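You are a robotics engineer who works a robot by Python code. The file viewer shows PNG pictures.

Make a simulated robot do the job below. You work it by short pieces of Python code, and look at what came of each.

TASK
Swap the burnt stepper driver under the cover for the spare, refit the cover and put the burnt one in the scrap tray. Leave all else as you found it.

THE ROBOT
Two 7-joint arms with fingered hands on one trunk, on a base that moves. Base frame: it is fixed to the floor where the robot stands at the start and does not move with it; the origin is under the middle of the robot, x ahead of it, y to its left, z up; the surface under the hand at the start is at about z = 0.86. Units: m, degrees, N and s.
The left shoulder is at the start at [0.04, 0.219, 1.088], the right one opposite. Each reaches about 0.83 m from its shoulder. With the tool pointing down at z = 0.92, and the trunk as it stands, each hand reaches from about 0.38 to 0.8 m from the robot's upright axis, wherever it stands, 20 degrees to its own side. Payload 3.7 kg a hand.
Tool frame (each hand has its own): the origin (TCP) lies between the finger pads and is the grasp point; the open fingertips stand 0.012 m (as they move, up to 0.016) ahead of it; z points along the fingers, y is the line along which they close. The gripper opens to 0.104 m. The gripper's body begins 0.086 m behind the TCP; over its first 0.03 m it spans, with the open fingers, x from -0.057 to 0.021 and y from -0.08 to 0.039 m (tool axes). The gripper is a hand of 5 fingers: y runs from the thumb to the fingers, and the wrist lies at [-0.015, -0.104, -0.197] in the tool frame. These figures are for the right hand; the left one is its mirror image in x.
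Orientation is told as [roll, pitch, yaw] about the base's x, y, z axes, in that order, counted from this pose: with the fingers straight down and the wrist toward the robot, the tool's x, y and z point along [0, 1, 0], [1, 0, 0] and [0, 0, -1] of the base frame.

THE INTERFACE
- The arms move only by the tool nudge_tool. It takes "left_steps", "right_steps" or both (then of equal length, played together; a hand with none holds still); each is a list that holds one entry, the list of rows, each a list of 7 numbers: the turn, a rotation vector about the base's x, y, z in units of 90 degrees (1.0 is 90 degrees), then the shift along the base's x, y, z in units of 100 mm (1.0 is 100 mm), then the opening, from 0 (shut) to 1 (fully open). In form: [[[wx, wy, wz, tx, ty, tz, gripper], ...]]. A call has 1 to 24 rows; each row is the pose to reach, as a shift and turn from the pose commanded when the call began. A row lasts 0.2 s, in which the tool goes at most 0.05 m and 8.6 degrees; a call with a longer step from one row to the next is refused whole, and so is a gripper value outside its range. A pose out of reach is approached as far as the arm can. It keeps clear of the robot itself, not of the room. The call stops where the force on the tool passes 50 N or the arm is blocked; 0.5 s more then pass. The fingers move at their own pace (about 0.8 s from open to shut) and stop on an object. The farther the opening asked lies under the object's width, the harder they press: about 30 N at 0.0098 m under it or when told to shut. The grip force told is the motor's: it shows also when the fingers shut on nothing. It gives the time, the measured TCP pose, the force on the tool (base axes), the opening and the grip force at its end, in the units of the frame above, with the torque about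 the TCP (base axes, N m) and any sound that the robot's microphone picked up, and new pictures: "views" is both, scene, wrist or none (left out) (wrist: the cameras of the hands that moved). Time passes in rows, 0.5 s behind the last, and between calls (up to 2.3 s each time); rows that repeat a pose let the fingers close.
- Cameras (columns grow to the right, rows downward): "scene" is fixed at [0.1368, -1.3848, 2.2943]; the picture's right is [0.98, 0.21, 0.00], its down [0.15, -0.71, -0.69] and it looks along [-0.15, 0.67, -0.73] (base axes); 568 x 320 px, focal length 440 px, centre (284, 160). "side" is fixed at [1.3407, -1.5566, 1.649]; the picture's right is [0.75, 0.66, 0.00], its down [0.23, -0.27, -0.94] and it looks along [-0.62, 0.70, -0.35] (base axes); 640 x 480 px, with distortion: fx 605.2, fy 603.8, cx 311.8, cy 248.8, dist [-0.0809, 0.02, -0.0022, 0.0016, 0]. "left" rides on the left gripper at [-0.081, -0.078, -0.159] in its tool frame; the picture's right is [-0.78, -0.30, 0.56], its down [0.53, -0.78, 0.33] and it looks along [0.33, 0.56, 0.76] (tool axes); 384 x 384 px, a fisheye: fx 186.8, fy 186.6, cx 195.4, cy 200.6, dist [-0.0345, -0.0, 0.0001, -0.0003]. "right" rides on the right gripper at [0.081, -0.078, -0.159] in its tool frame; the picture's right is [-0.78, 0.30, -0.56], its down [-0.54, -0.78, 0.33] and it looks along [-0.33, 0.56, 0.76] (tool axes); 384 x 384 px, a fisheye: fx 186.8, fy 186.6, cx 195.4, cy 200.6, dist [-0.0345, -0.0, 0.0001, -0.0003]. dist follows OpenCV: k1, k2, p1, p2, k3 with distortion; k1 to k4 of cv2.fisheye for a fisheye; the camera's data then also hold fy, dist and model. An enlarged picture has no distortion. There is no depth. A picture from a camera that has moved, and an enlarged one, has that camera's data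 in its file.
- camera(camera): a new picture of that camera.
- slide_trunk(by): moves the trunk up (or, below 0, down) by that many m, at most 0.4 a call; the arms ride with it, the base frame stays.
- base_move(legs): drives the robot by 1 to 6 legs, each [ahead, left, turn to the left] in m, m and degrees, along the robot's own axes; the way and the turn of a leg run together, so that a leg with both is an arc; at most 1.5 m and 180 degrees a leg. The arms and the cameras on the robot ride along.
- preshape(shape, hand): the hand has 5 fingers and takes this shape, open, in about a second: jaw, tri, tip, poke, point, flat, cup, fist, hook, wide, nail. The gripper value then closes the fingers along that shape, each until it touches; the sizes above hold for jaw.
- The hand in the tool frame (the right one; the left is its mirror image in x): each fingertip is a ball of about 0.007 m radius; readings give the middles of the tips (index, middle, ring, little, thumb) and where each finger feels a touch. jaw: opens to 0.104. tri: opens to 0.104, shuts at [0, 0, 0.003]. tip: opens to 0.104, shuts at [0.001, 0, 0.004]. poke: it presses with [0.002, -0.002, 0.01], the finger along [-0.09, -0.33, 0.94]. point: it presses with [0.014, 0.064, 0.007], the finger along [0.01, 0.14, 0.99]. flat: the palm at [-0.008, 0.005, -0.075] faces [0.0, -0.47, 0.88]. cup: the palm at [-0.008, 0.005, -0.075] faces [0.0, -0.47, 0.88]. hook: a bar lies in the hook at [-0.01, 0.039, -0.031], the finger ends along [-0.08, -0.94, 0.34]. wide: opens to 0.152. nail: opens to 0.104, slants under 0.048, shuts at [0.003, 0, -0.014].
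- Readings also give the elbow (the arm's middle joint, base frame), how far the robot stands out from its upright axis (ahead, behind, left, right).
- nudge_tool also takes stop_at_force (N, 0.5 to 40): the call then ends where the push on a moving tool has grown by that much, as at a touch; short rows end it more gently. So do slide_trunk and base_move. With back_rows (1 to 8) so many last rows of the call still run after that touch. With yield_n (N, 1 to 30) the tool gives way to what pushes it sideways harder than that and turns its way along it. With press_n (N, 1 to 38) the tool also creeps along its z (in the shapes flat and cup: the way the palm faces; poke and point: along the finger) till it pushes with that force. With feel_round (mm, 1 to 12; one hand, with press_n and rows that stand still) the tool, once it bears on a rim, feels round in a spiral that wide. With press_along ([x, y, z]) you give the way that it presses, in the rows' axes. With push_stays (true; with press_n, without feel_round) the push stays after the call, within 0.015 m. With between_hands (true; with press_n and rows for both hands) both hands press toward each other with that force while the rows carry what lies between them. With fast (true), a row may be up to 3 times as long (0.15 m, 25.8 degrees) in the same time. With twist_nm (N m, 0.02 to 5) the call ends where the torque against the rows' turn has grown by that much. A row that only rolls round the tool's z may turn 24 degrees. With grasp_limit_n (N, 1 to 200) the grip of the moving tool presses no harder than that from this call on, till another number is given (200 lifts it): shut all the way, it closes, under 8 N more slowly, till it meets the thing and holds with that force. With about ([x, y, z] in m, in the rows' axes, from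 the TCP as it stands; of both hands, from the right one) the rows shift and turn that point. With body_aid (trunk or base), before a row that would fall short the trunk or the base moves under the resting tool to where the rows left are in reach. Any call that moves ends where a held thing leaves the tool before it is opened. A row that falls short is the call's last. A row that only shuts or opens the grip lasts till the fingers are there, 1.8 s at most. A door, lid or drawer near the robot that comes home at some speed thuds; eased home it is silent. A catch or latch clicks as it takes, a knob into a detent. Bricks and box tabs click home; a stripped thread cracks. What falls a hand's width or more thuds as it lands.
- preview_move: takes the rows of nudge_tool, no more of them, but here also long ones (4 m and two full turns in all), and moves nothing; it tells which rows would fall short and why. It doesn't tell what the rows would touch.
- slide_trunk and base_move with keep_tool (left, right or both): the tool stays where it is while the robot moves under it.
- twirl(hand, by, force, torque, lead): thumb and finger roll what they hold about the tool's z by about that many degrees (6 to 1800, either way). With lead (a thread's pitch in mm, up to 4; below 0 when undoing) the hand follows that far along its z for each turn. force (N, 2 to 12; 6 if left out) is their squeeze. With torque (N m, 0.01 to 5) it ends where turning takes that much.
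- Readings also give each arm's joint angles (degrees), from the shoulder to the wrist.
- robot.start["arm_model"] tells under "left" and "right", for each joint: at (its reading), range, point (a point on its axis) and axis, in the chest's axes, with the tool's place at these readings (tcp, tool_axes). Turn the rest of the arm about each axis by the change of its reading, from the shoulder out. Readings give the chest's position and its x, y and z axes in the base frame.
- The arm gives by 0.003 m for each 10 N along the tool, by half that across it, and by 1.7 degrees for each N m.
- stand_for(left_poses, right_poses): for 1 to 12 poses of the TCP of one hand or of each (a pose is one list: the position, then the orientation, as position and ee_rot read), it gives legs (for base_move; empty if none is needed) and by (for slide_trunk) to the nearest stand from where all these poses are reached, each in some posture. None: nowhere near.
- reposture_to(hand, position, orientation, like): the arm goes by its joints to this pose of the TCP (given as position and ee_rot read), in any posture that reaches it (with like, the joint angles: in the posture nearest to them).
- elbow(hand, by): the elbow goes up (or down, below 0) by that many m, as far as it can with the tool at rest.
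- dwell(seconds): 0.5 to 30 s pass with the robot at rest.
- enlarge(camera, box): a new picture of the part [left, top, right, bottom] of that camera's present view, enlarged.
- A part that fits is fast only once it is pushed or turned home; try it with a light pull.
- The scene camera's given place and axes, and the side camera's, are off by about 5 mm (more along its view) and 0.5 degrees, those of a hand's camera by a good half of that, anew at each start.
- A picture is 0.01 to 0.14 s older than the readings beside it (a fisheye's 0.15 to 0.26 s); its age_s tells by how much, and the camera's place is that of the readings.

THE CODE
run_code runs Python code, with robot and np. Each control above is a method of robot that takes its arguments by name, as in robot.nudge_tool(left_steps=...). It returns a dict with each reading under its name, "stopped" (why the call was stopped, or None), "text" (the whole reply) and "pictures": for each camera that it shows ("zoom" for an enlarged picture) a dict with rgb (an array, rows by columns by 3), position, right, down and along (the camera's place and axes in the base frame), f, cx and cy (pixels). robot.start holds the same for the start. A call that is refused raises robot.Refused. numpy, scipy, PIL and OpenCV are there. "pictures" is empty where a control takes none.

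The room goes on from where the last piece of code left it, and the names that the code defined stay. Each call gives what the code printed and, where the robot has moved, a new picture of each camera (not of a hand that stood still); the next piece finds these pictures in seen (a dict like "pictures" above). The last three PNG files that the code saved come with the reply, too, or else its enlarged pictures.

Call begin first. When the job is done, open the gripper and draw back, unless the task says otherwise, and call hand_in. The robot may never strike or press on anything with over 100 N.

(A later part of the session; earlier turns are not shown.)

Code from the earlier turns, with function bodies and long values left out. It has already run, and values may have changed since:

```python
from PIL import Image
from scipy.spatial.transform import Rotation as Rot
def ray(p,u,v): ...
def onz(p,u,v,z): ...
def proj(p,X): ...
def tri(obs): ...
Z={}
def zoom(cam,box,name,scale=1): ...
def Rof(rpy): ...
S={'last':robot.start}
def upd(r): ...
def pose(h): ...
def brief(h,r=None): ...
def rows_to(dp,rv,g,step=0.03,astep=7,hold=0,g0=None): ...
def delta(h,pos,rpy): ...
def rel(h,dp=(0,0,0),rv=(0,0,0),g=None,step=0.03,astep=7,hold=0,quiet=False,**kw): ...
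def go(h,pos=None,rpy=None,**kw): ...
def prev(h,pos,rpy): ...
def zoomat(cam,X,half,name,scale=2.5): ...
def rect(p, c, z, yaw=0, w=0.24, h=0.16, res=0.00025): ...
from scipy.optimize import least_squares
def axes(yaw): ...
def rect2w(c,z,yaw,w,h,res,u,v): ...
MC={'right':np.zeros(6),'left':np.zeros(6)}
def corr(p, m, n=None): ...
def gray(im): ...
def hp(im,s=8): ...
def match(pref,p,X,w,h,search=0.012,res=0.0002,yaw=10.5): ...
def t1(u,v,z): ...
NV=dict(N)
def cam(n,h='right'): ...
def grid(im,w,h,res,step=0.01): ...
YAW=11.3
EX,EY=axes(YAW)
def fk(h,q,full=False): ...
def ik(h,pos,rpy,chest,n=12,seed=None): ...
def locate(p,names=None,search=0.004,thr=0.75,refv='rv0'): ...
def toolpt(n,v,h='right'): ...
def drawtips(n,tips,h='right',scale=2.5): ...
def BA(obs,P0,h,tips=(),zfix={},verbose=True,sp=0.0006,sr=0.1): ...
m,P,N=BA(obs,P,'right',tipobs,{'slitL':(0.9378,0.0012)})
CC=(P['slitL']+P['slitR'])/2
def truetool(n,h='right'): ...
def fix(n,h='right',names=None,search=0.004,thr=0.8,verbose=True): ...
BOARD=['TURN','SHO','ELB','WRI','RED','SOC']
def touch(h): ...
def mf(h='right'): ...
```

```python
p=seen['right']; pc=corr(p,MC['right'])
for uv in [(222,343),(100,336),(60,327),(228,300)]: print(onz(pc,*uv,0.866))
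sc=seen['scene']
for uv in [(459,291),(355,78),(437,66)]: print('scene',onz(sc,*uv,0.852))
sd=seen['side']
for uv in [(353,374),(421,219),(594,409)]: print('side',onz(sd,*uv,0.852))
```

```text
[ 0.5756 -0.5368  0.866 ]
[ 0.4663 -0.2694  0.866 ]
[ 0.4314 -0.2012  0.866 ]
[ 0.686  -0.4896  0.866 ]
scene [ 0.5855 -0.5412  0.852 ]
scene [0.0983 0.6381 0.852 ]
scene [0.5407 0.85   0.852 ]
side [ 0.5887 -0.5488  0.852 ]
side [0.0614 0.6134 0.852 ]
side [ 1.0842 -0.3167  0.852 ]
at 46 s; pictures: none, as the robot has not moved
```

```python
prev('right',[0.475,-0.06,1.0],[0,0,18])
go('right',[0.475,-0.06,1.02],[0,0,18],step=0.02)
go('right',[0.475,-0.06,0.94],[0,0,18],step=0.015)
zoom('side',[375,250,475,340],'s6',1.5)
zoomat('right',[0.475,-0.06,0.9],100,'t7')
```

```text
every row is in reach
right fingertips at the last pose, as now bent (base frame): [[0.483, -0.046, 0.994], [0.489, -0.062, 0.995], [0.48, -0.083, 1.065], [0.483, -0.095, 1.07], [0.464, -0.062, 0.996]]
right t 49.9 pos [0.4757, -0.0584, 1.0185] rot [0.1, 0.0, 17.9] F [0.4, 0.1, -0.7] T [-0.02, 0.02, -0.03] op 0.0057 gf 24.3 stop None
    right_touch [[0.0095, 0.0071, 0.0048], [-0.0083, 0.0078, 0.0031], None, None, [-0.0001, -0.0068, 0.0033]]
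right t 51.6 pos [0.4755, -0.0599, 0.9409] rot [0.1, 0.1, 17.9] F [0.0, -0.7, 0.9] T [-0.01, 0.01, -0.01] op 0.0057 gf 24.6 stop None
    right_touch [[0.0087, 0.0072, 0.0049], [-0.008, 0.0073, 0.0024], None, None, [0.0005, -0.0072, 0.0033]]
s6 5.27 times; it has an f, cx and cy of its own (480, 640, 3)
t7 1.21 times; it has an f, cx and cy of its own (384, 384, 3)
at 52 s; pictures: scene, right, side, s6.png, t7.png
```

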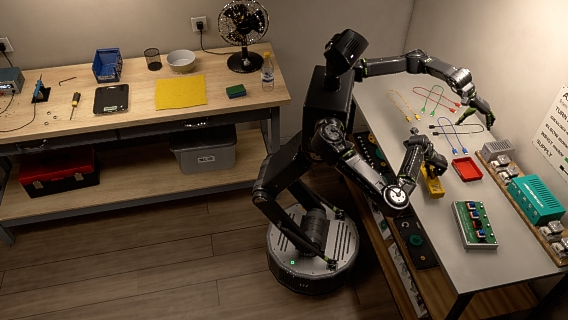

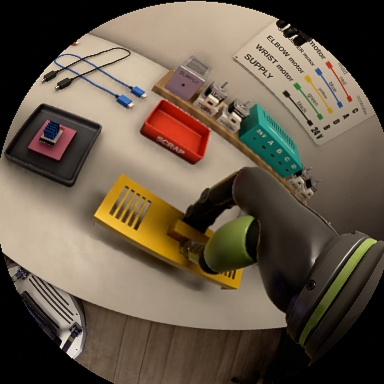

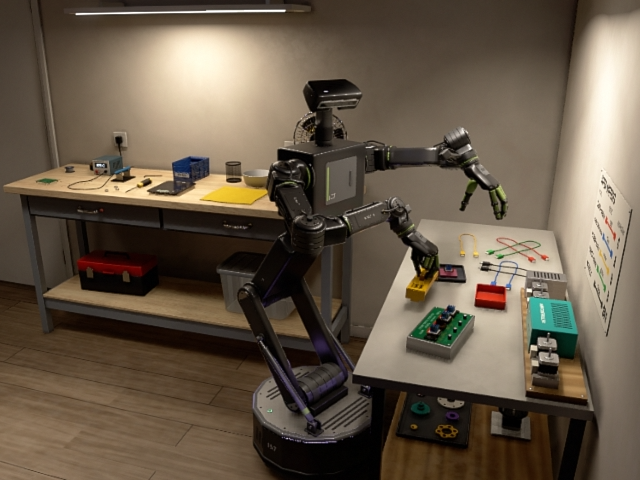

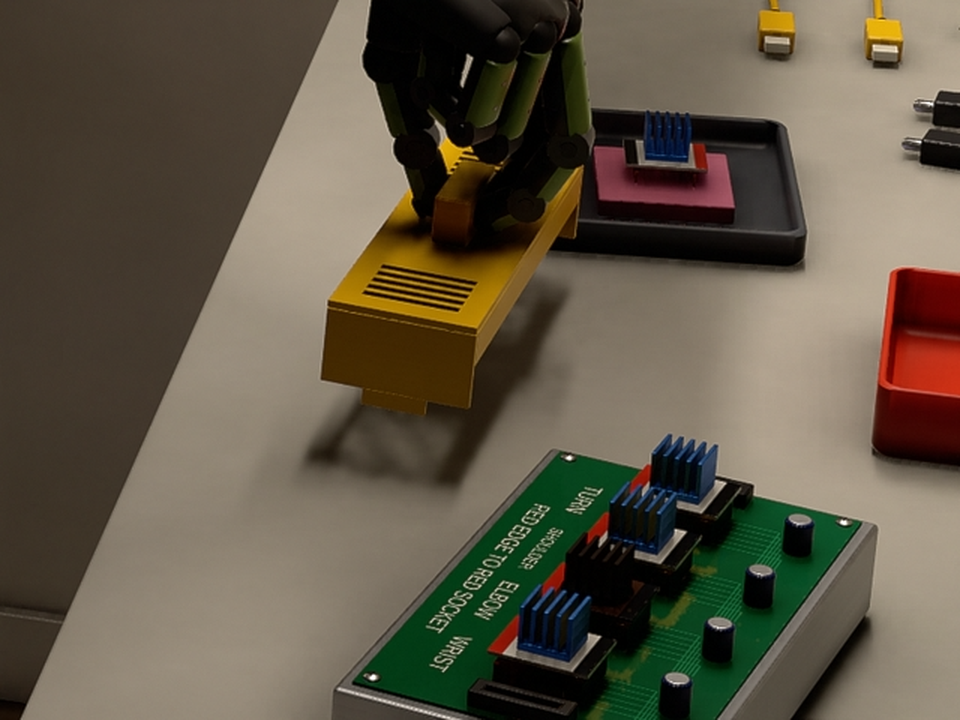

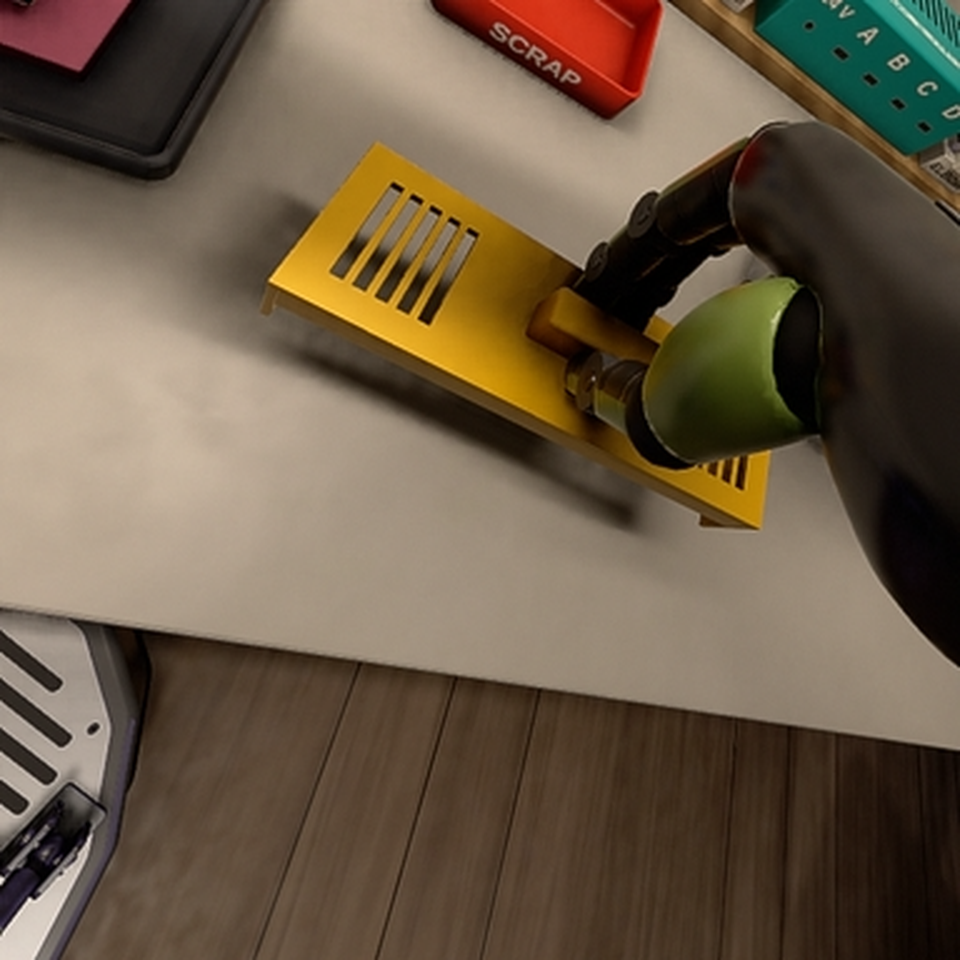

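```python
r=rel('right',[0,0,-0.036],step=0.0015,stop_at_force=3)
r=rel('right',hold=3); print(mf())
zoom('side',[385,265,455,325],'s6',1.5)
```

```text
right t 56.2 pos [0.4753, -0.0594, 0.9135] rot [0.1, 0.0, 17.9] F [0.6, -0.8, 0.8] T [-0.02, 0.01, 0.02] op 0.0056 gf 25.3 stop stopped in row 21 (right hand): the force on the tool changed by as much as was asked; the commanded pose now lies on the row's line, as far along as the tool got
    right_touch [[0.0086, 0.0066, 0.0046], [-0.0081, 0.0068, 0.0036], None, None, [-0.0001, -0.0068, 0.0025]]
right t 57.0 pos [0.4752, -0.0594, 0.9135] rot [0.1, 0.0, 17.9] F [-0.1, -0.7, 0.8] T [0.01, 0.01, -0.02] op 0.0056 gf 25.6 stop None
    right_touch [[0.0087, 0.007, 0.0052], [-0.0078, 0.007, 0.0036], None, None, [-0.0003, -0.0073, 0.0034]]
[0.24 0.22 0.56]
s6 7.91 times; it has an f, cx and cy of its own (480, 640, 3)
at 57 s; pictures: scene, right, side, s6.png
```

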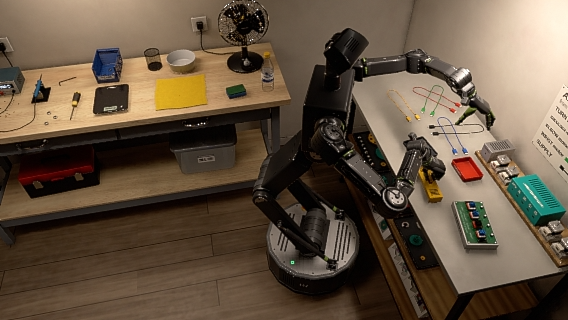

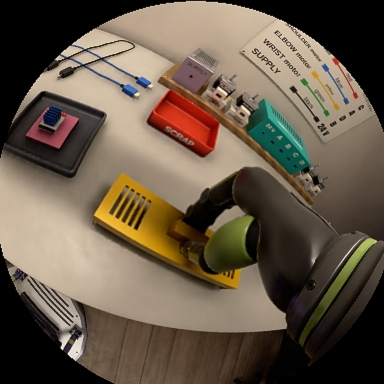

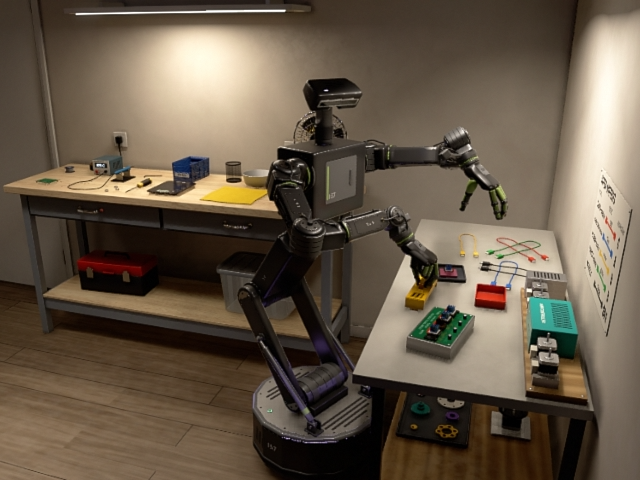

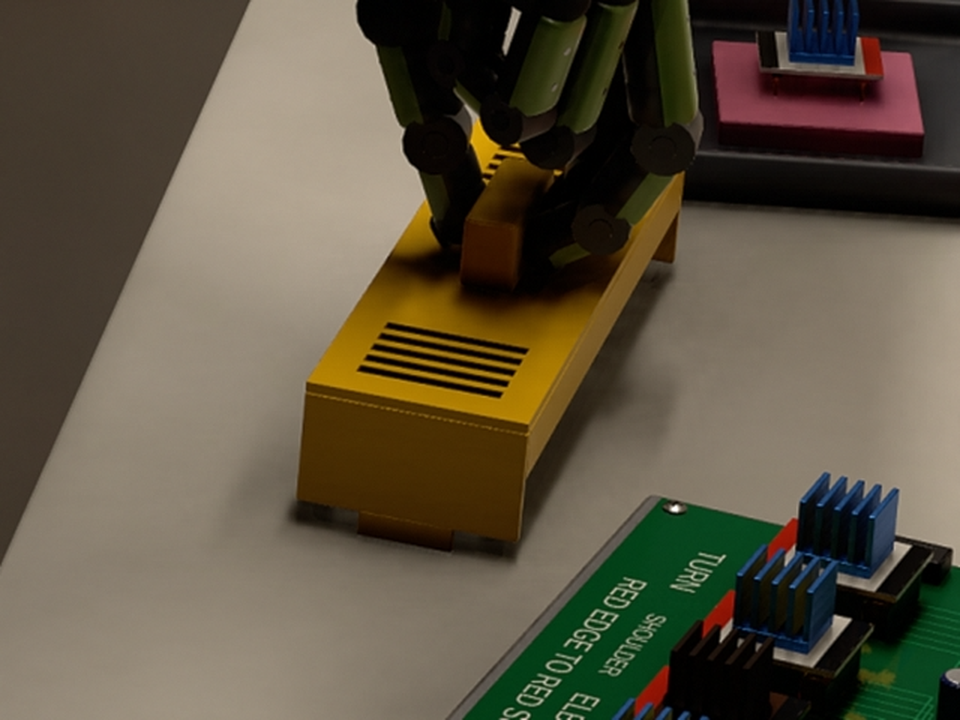

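```python
rel('right',[0,0,-0.0007],hold=2)
COVER_TCP=pose('right')
rel('right',g=0.3,hold=4)
zoomat('right',[0.475,-0.06,0.905],75,'cov0')
rel('right',[0,0,0.09],step=0.015)
DB=CC-0.0215*EY; DB[2]=0.915
go('right',[0.61,-0.30,1.0],[0,0,YAW],hold=2)
zoomat('right',[0.63,-0.25,0.9],55,'d0'); fix('d0')
zoomat('right',DB,32,'d0z'); NV['d0z']=NV['d0']
zoom('side',[410,295,480,345],'s6',1.5)
```

```text
right t 57.7 pos [0.4753, -0.0595, 0.9135] rot [0.1, 0.0, 17.9] F [-0.6, 0.2, -0.1] T [0.05, -0.01, 0.03] op 0.0056 gf 25.4 stop None
    right_touch [[0.0094, 0.0073, 0.0045], [-0.008, 0.0075, 0.0042], None, None, [0.0, -0.0071, 0.003]]
right t 59.7 pos [0.476, -0.0593, 0.9116] rot [0.1, 0.0, 17.9] F [-0.3, -1.5, -1.0] T [0.0, -0.02, 0.0] op 0.0329 gf 0.0 stop None
cov0 2.05 times; it has an f, cx and cy of its own (384, 384, 3)
right t 61.4 pos [0.4748, -0.0576, 1.0032] rot [0.0, 0.0, 17.9] F [0.3, -0.2, 0.3] T [0.01, 0.02, 0.0] op 0.0329 gf 0.0 stop None
right t 63.9 pos [0.6107, -0.3057, 0.9978] rot [0.0, 0.1, 11.6] F [-0.1, 0.5, -0.1] T [-0.04, 0.01, 0.03] op 0.0329 gf 0.1 stop None
d0 2.82 times; it has an f, cx and cy of its own (384, 384, 3)
d0 6 marks, corr [ 0.0426 -0.4009  0.1995] [-0.0434 -0.009   0.0277] res 0.01974592974853806 tool [ 0.6108 -0.3062  0.9981] [-0.04  0.1  11.63]
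d0z 5.52 times; it has an f, cx and cy of its own (384, 384, 3)
s6 9.01 times; it has an f, cx and cy of its own (480, 640, 3)
at 64 s; pictures: scene, right, side, d0.png, d0z.png, s6.png
```

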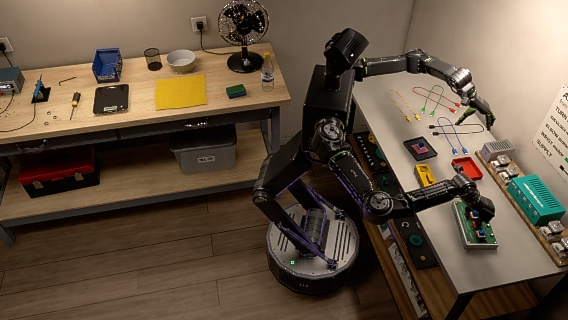

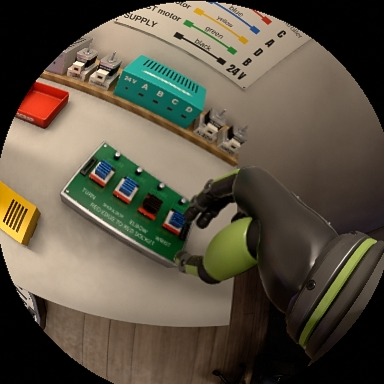

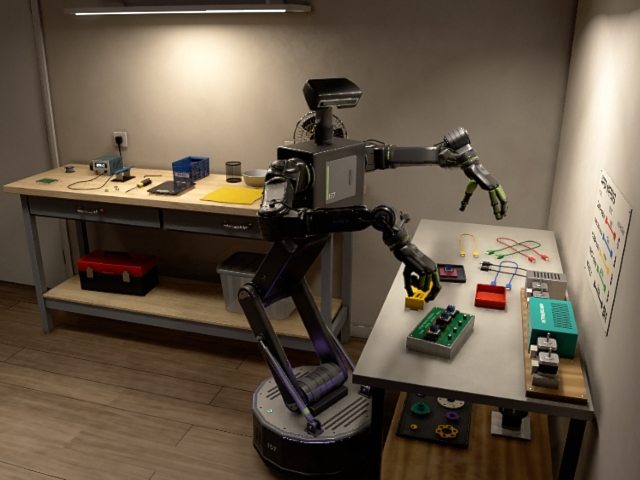

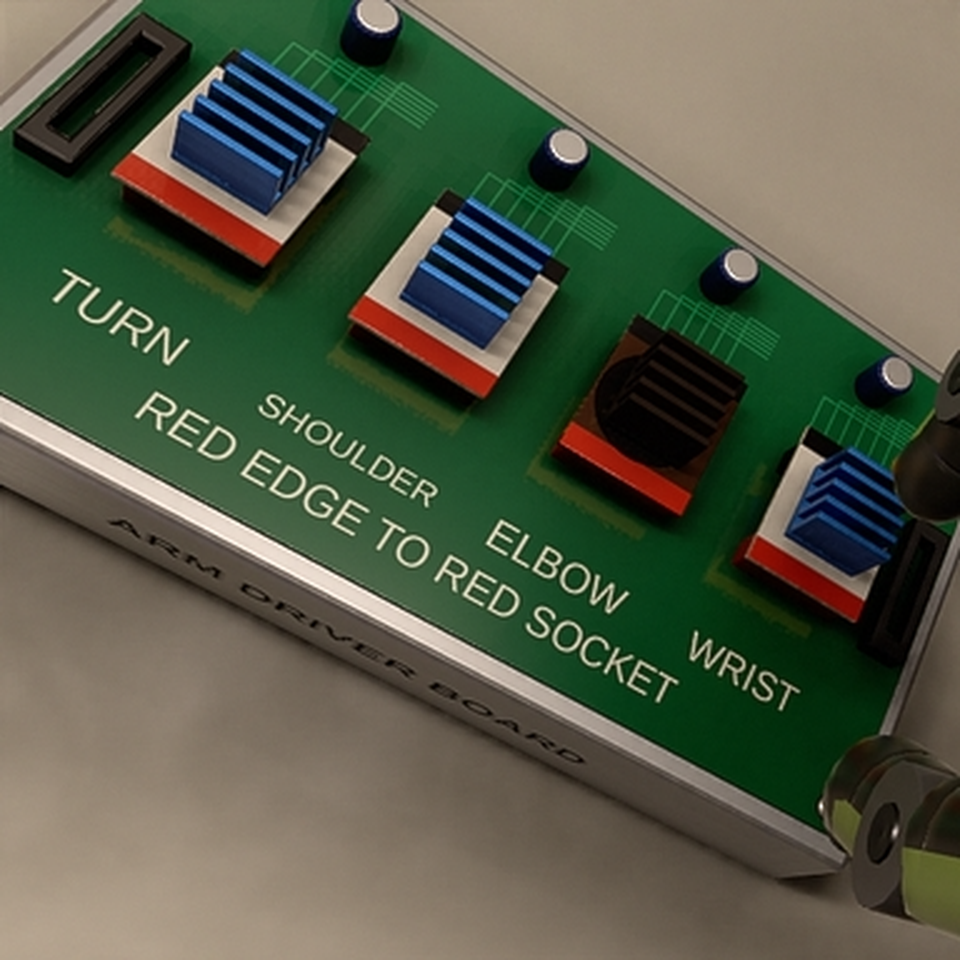

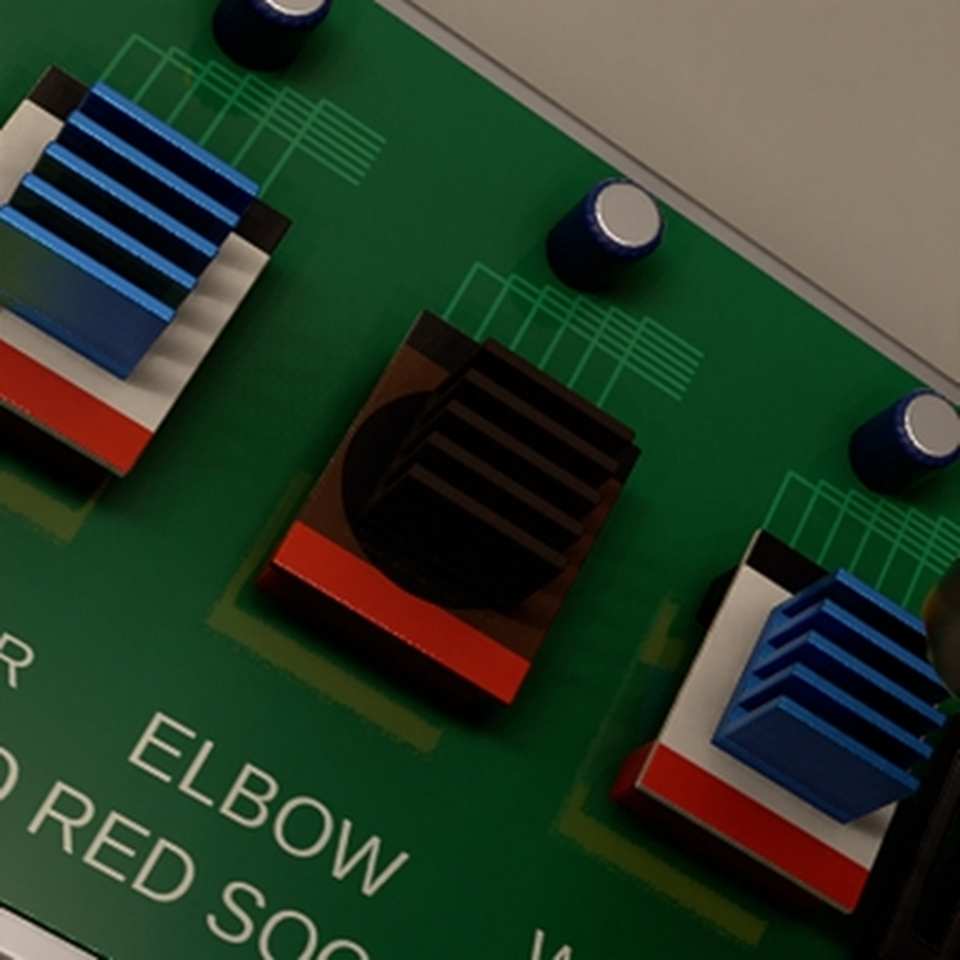

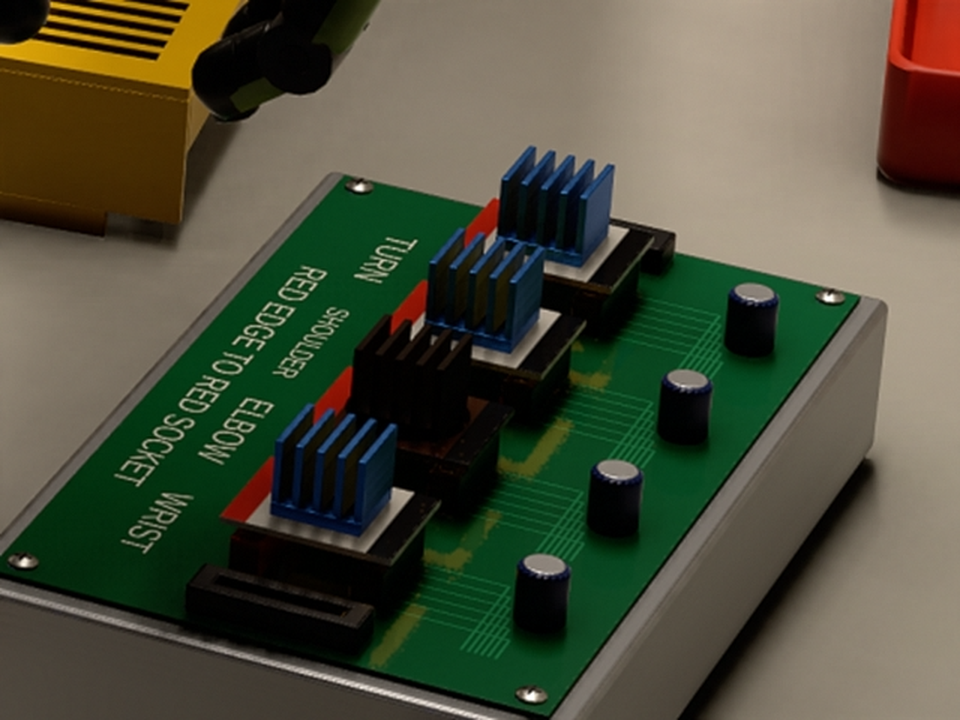

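```python
go('right',[0.57,-0.28,0.985],[0,-20,YAW],hold=2)
zoomat('right',[0.63,-0.25,0.9],55,'d1'); fix('d1')
go('right',[0.64,-0.30,0.99],[0,10,-15],hold=2)
zoomat('right',[0.63,-0.25,0.9],55,'d2'); fix('d2')
def gam(im,g=0.6): return (255*(im/255.)**g).astype('u1')
def mos(names,c,z,w,h,res,yaw=None,cols=1,g=0.7,step=0.01,hand='right'):
    ims=[grid(gam(rect(cam(n,hand),c,zz,YAW if yaw is None else yaw,w,h,res),g),w,h,res,step) for zz in np.atleast_1d(z) for n in names]
    return np.vstack([np.hstack(ims[i:i+cols]) for i in range(0,len(ims),cols)])
Image.fromarray(mos(['d0','d1','d2'],CC,0.913,0.2,0.06,0.00016)).save('a.png')
Image.fromarray(mos(['d0','d1','d2'],CC,0.929,0.2,0.06,0.00016)).save('b.png')
```

```text
right t 65.1 pos [0.5694, -0.279, 0.986] rot [-0.1, -19.9, 11.4] F [0.5, 0.3, 0.4] T [0.02, -0.01, 0.02] op 0.0329 gf 0.0 stop None
d1 2.95 times; it has an f, cx and cy of its own (384, 384, 3)
d1 5 marks, corr [-0.2732  0.4951  0.7929] [ 0.1103 -0.0129 -0.0766] res 0.04588861631205532 tool [ 0.5691 -0.2785  0.9867] [  0.01 -19.93  11.29]
right t 67.1 pos [0.6411, -0.2976, 0.9914] rot [-0.2, 10.1, -15.0] F [0.5, 0.2, 0.5] T [0.01, -0.01, -0.02] op 0.0329 gf 0.1 stop None
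d2 2.57 times; it has an f, cx and cy of its own (384, 384, 3)
d2 5 marks, corr [-0.2859  0.2513  0.6889] [ 0.0039  0.0165 -0.0075] res 0.03272333047760867 tool [ 0.6408 -0.2973  0.9921] [ -0.2   10.12 -15.01]
at 67 s; pictures: scene, right, side, d2.png, a.png, b.png
```

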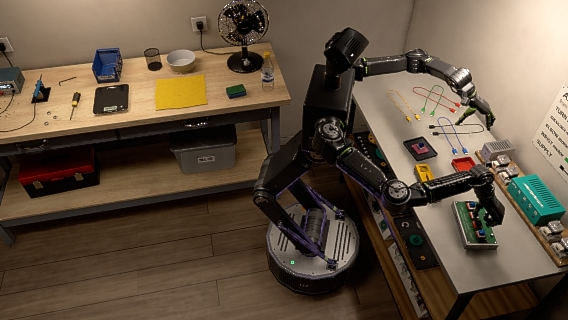

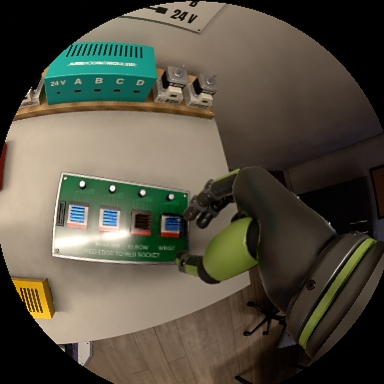

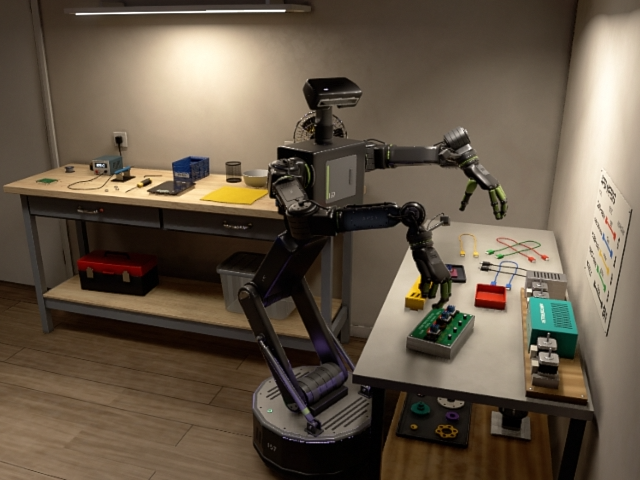

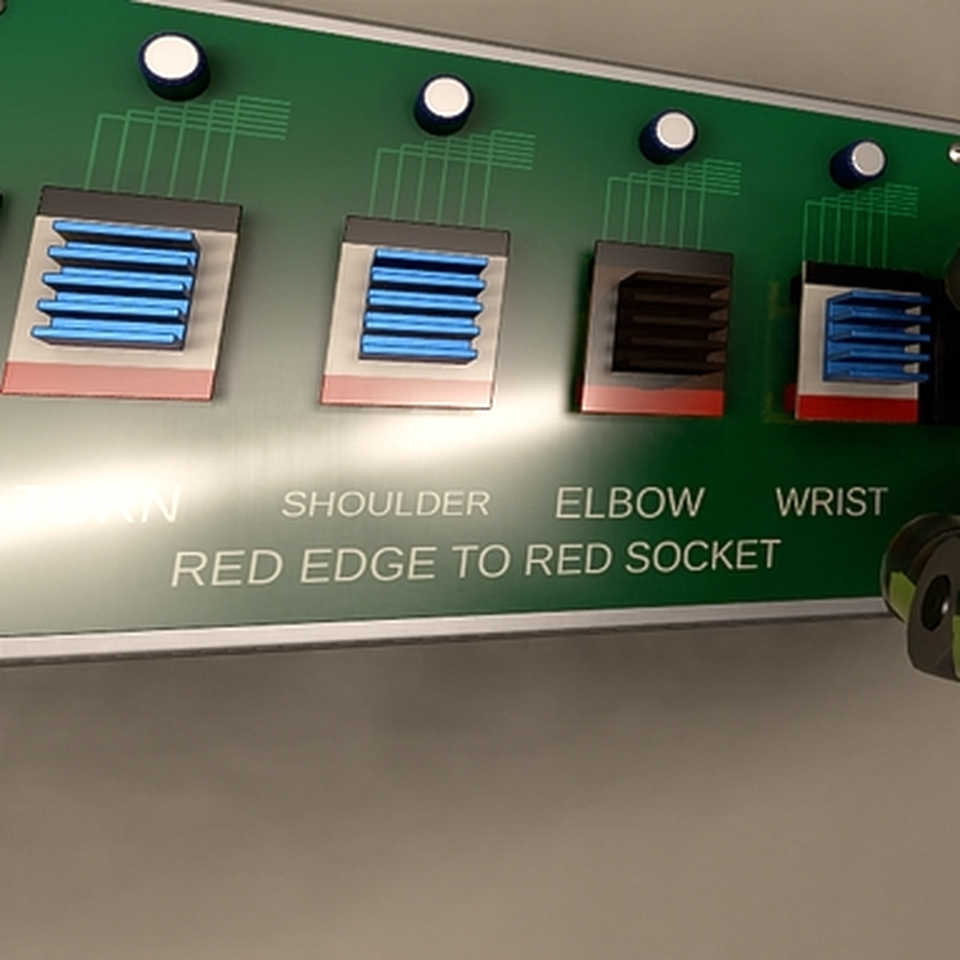

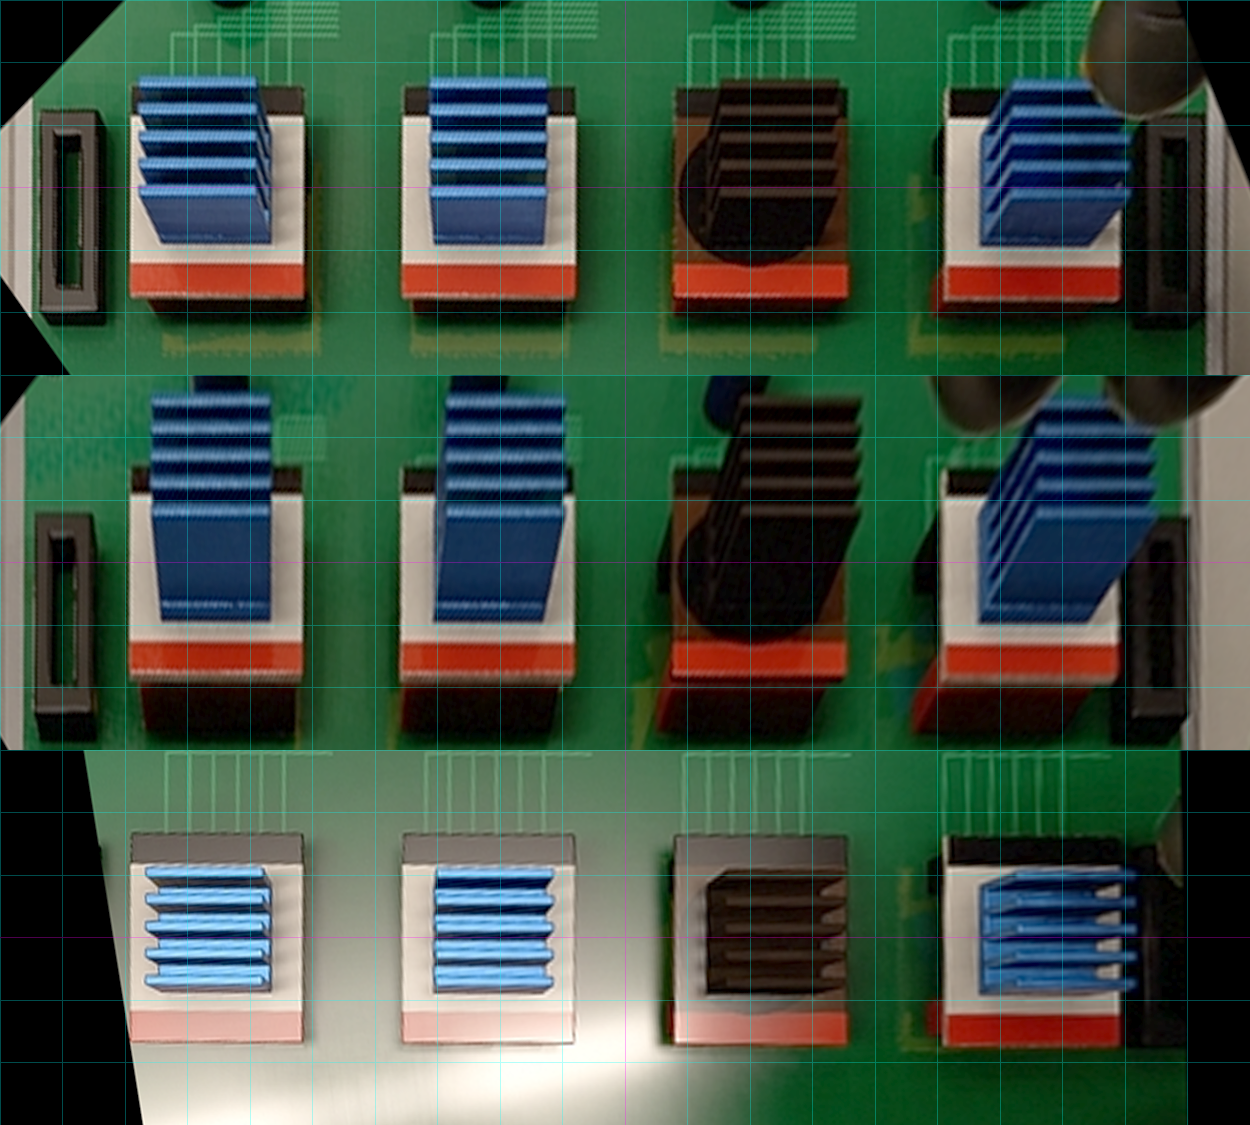

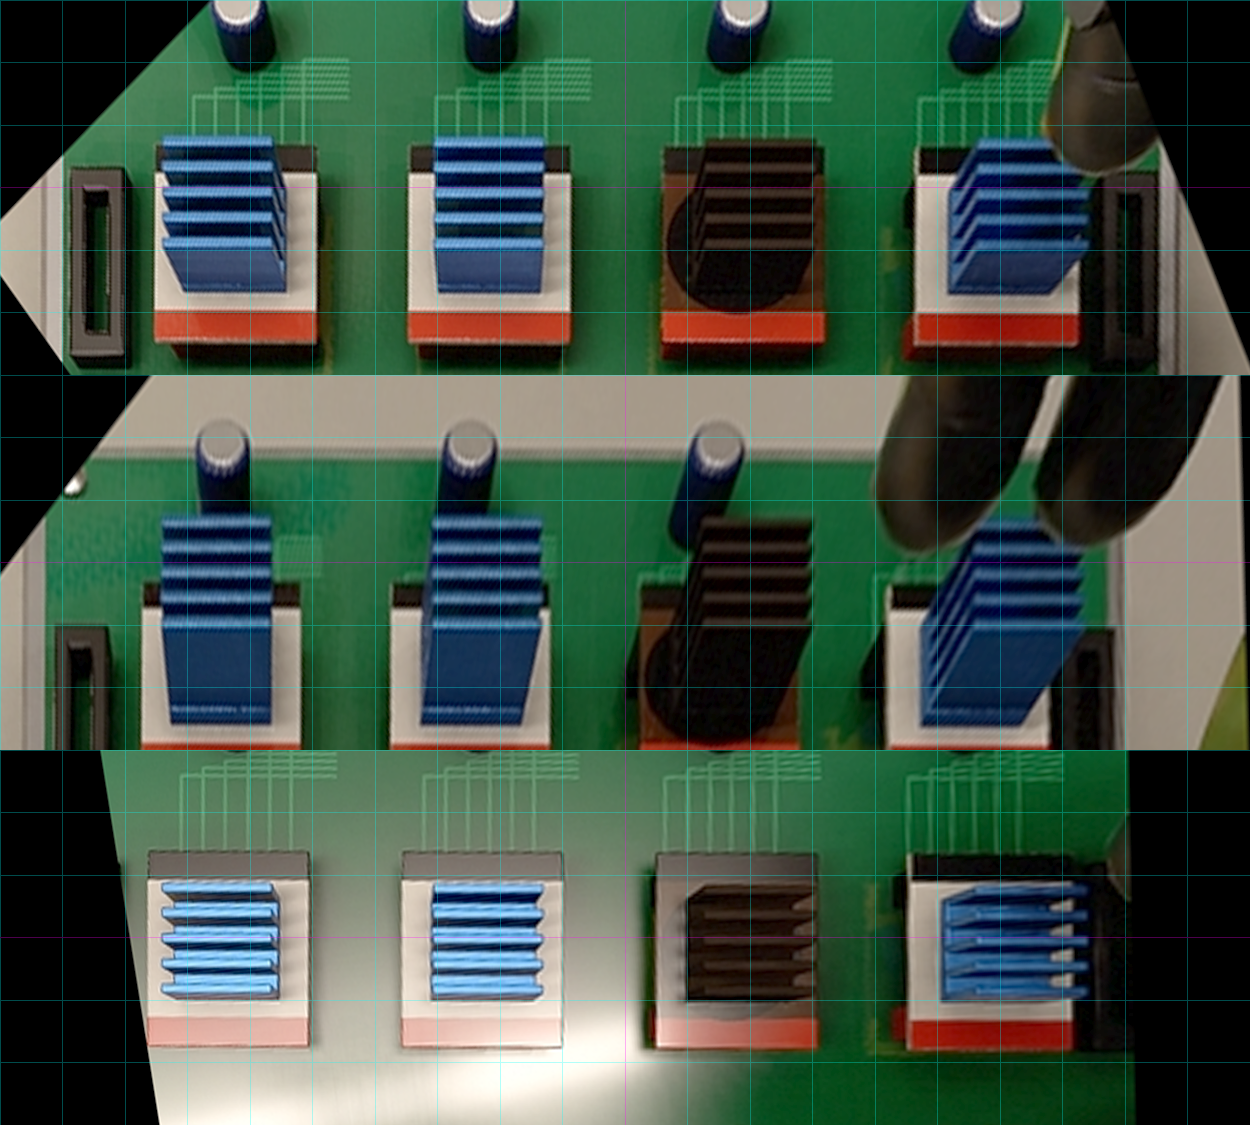

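```python
YAW=11.15; EX,EY=axes(YAW)
DB=CC-0.0218*EY-0.0003*EX; DB[2]=0.9122; print(DB)
ch=np.array(S['last']['chest position']); print(ch)
q=np.array(S['last']['right_joint angles'])
def sweep(h,pos,yaws,q,ch):
    for y in yaws:
        s=ik(h,pos,[0,0,y],ch,n=1,seed=q)
        if not s: print(y,'-'); continue
        q=s[0][1]; print(y,s[0])
print('socket'); sweep('right',[DB[0],DB[1],0.93],[11,-20,-50,-79],q,ch); sweep('right',[DB[0],DB[1],0.93],[40,70,101,130],q,ch)
print('spare'); sweep('right',[0.45,0.155,0.9],[20,50,80,110,140,170,200],q,ch); sweep('right',[0.45,0.155,0.9],[0,-20,-45,-70],q,ch)
```

```text
[ 0.6511 -0.2602  0.9122]
[ 0.0049 -0.0003  1.1987]
socket
11 (57, array([ 68.,  40., -66.,  71.,  60., -58.,  18.]), array([ 0.28, -0.41,  1.11]))
-20 (43, array([ 71.,  36., -71.,  74.,  42., -72.,  59.]), array([ 0.3 , -0.39,  1.12]))
-50 (30, array([ 80.,  28., -85.,  65.,  45., -85.,  90.]), array([ 0.33, -0.35,  1.15]))
-79 (21, array([ 85.,  15., -96.,  44.,  57., -94., 109.]), array([ 0.35, -0.28,  1.17]))
40 (54, array([ 69.,  37., -61.,  57.,  85., -61., -29.]), array([ 0.29, -0.39,  1.12]))
70 (16, array([ 77.,  20., -48.,  18.,  88., -81., -80.]), array([ 0.34, -0.31,  1.15]))
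101 -
130 -
spare
20 (21, array([ 73.,  -2., -91.,  89.,  38., -78.,  76.]), array([ 0.35, -0.19,  1.11]))
50 (27, array([ 69.,   4., -84.,  89.,  47., -63.,  38.]), array([ 0.34, -0.22,  1.09]))
80 (28, array([ 68.,   5., -80.,  79.,  73., -57.,  -9.]), array([ 0.34, -0.22,  1.09]))
110 (21, array([ 71.,  -2., -80.,  61.,  98., -67., -55.]), array([ 0.34, -0.19,  1.1 ]))
140 (6, array([ 75., -17., -79.,  31., 107., -88., -94.]), array([ 0.33, -0.1 ,  1.13]))
170 -
200 -
0 (15, array([ 77.,  -8., -96.,  84.,  41., -88.,  96.]), array([ 0.35, -0.15,  1.13]))
-20 (7, array([ 80., -16., -99.,  75.,  48., -96., 113.]), array([ 0.34, -0.11,  1.14]))
-45 -
-70 -
at 67 s; pictures: none, as the robot has not moved
```

```python
def servo(target,rpy,name,look=None,half=60,n=3,tol=0.0004,**kw):
    for i in range(n+1):
        zoomat('right',look if look is not None else [0.63,-0.25,0.9],half,name); p,e=fix(name)
        dp=np.array(target)-p; rv=Rot.from_matrix(Rof(rpy)@Rof(e).T).as_rotvec(degrees=True)
        if (np.linalg.norm(dp)<tol and np.linalg.norm(rv)<0.3) or i==n: print('left over',dp*1000,rv); return p,e
        rel('right',dp,rv,hold=2,step=0.005,**kw)
G=DB-0.0008*EY   # the two fingers straddle tool x = +0.0008
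go('right',[G[0],G[1],0.965],[0,0,YAW],g=0.33,hold=2)
servo([G[0],G[1],0.948],[0,0,YAW],'e0',n=2)
rel('right',[0,0,-0.0222],step=0.003,hold=2,stop_at_force=3)
servo([G[0],G[1],0.9258],[0,0,YAW],'e1',n=2)
zoomat('right',DB+[0,0,0.008],32,'e1z')
zoom('side',[410,290,480,345],'s6',1.5)
```

```text
right t 68.4 pos [0.6513, -0.2604, 0.962] rot [-0.1, -0.2, 11.3] F [0.6, -0.1, -0.6] T [0.02, 0.02, 0.03] op 0.0351 gf 0.1 stop None
e0 2.42 times; it has an f, cx and cy of its own (384, 384, 3)
e0 6 marks, corr [-0.1595 -0.156   0.2297] [ 0.0072  0.012  -0.3154] res 0.05872970728518112 tool [ 0.6508 -0.261   0.9622] [-0.09 -0.19 10.98]
right t 70.1 pos [0.6512, -0.26, 0.9498] rot [0.0, -0.1, 11.3] F [-0.3, -0.7, 0.3] T [-0.01, -0.04, 0.0] op 0.0351 gf 0.2 stop None
e0 2.47 times; it has an f, cx and cy of its own (384, 384, 3)
e0 6 marks, corr [-0.3266 -0.3308  0.7477] [-0.0496  0.0006 -0.0069] res 0.05784392657932358 tool [ 0.6509 -0.2605  0.9506] [-0.05 -0.09 11.29]
right t 70.8 pos [0.6524, -0.2603, 0.9469] rot [0.0, -0.1, 11.3] F [-0.1, 0.1, 0.5] T [0.03, 0.01, 0.02] op 0.0351 gf 0.0 stop None
e0 2.47 times; it has an f, cx and cy of its own (384, 384, 3)
e0 6 marks, corr [-0.3268 -0.0051  0.222 ] [-0.0141  0.0088 -0.0213] res 0.031140764638053042 tool [ 0.652  -0.2604  0.9471] [-0.01 -0.09 11.28]
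left over [-0.7253 -0.6273  0.8769] [-0.0054  0.0893 -0.1287]
right t 73.0 pos [0.6519, -0.262, 0.9241] rot [0.1, 0.0, 11.3] F [-0.4, 0.3, 1.0] T [0.0, 0.02, 0.01] op 0.0351 gf 0.0 stop None
e1 2.54 times; it has an f, cx and cy of its own (384, 384, 3)
e1 4 marks, corr [-0.9272 -0.9935  2.0172] [-0.0548  0.0153 -0.0294] res 0.05269026190745763 tool [ 0.6509 -0.2632  0.9262] [ 0.05  0.03 11.27]
right t 73.7 pos [0.6534, -0.258, 0.9237] rot [0.1, 0.0, 11.3] F [-0.6, 0.5, 0.4] T [0.06, -0.01, 0.0] op 0.0351 gf 0.3 stop None
e1 2.54 times; it has an f, cx and cy of its own (384, 384, 3)
e1 4 marks, corr [-0.5141  0.7079  1.0816] [ 0.0107  0.0066 -0.0064] res 0.053215159706127224 tool [ 0.6529 -0.2573  0.9248] [ 0.11  0.   11.29]
right t 74.4 pos [0.6483, -0.2632, 0.9247] rot [0.1, 0.0, 11.3] F [-0.3, 0.1, 0.0] T [0.02, 0.0, 0.04] op 0.0351 gf 0.1 stop None
e1 2.56 times; it has an f, cx and cy of its own (384, 384, 3)
e1 4 marks, corr [-0.5887 -0.8877  0.6586] [-0.039   0.0135 -0.0377] res 0.03142791237470988 tool [ 0.6476 -0.2643  0.9254] [ 0.06  0.02 11.26]
left over [3.6681 3.2482 0.4195] [-0.0591 -0.033  -0.1123]
e1z 5.64 times; it has an f, cx and cy of its own (384, 384, 3)
s6 8.58 times; it has an f, cx and cy of its own (480, 640, 3)
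at 74 s; pictures: scene, right, side, e1.png, e1z.png, s6.png
```

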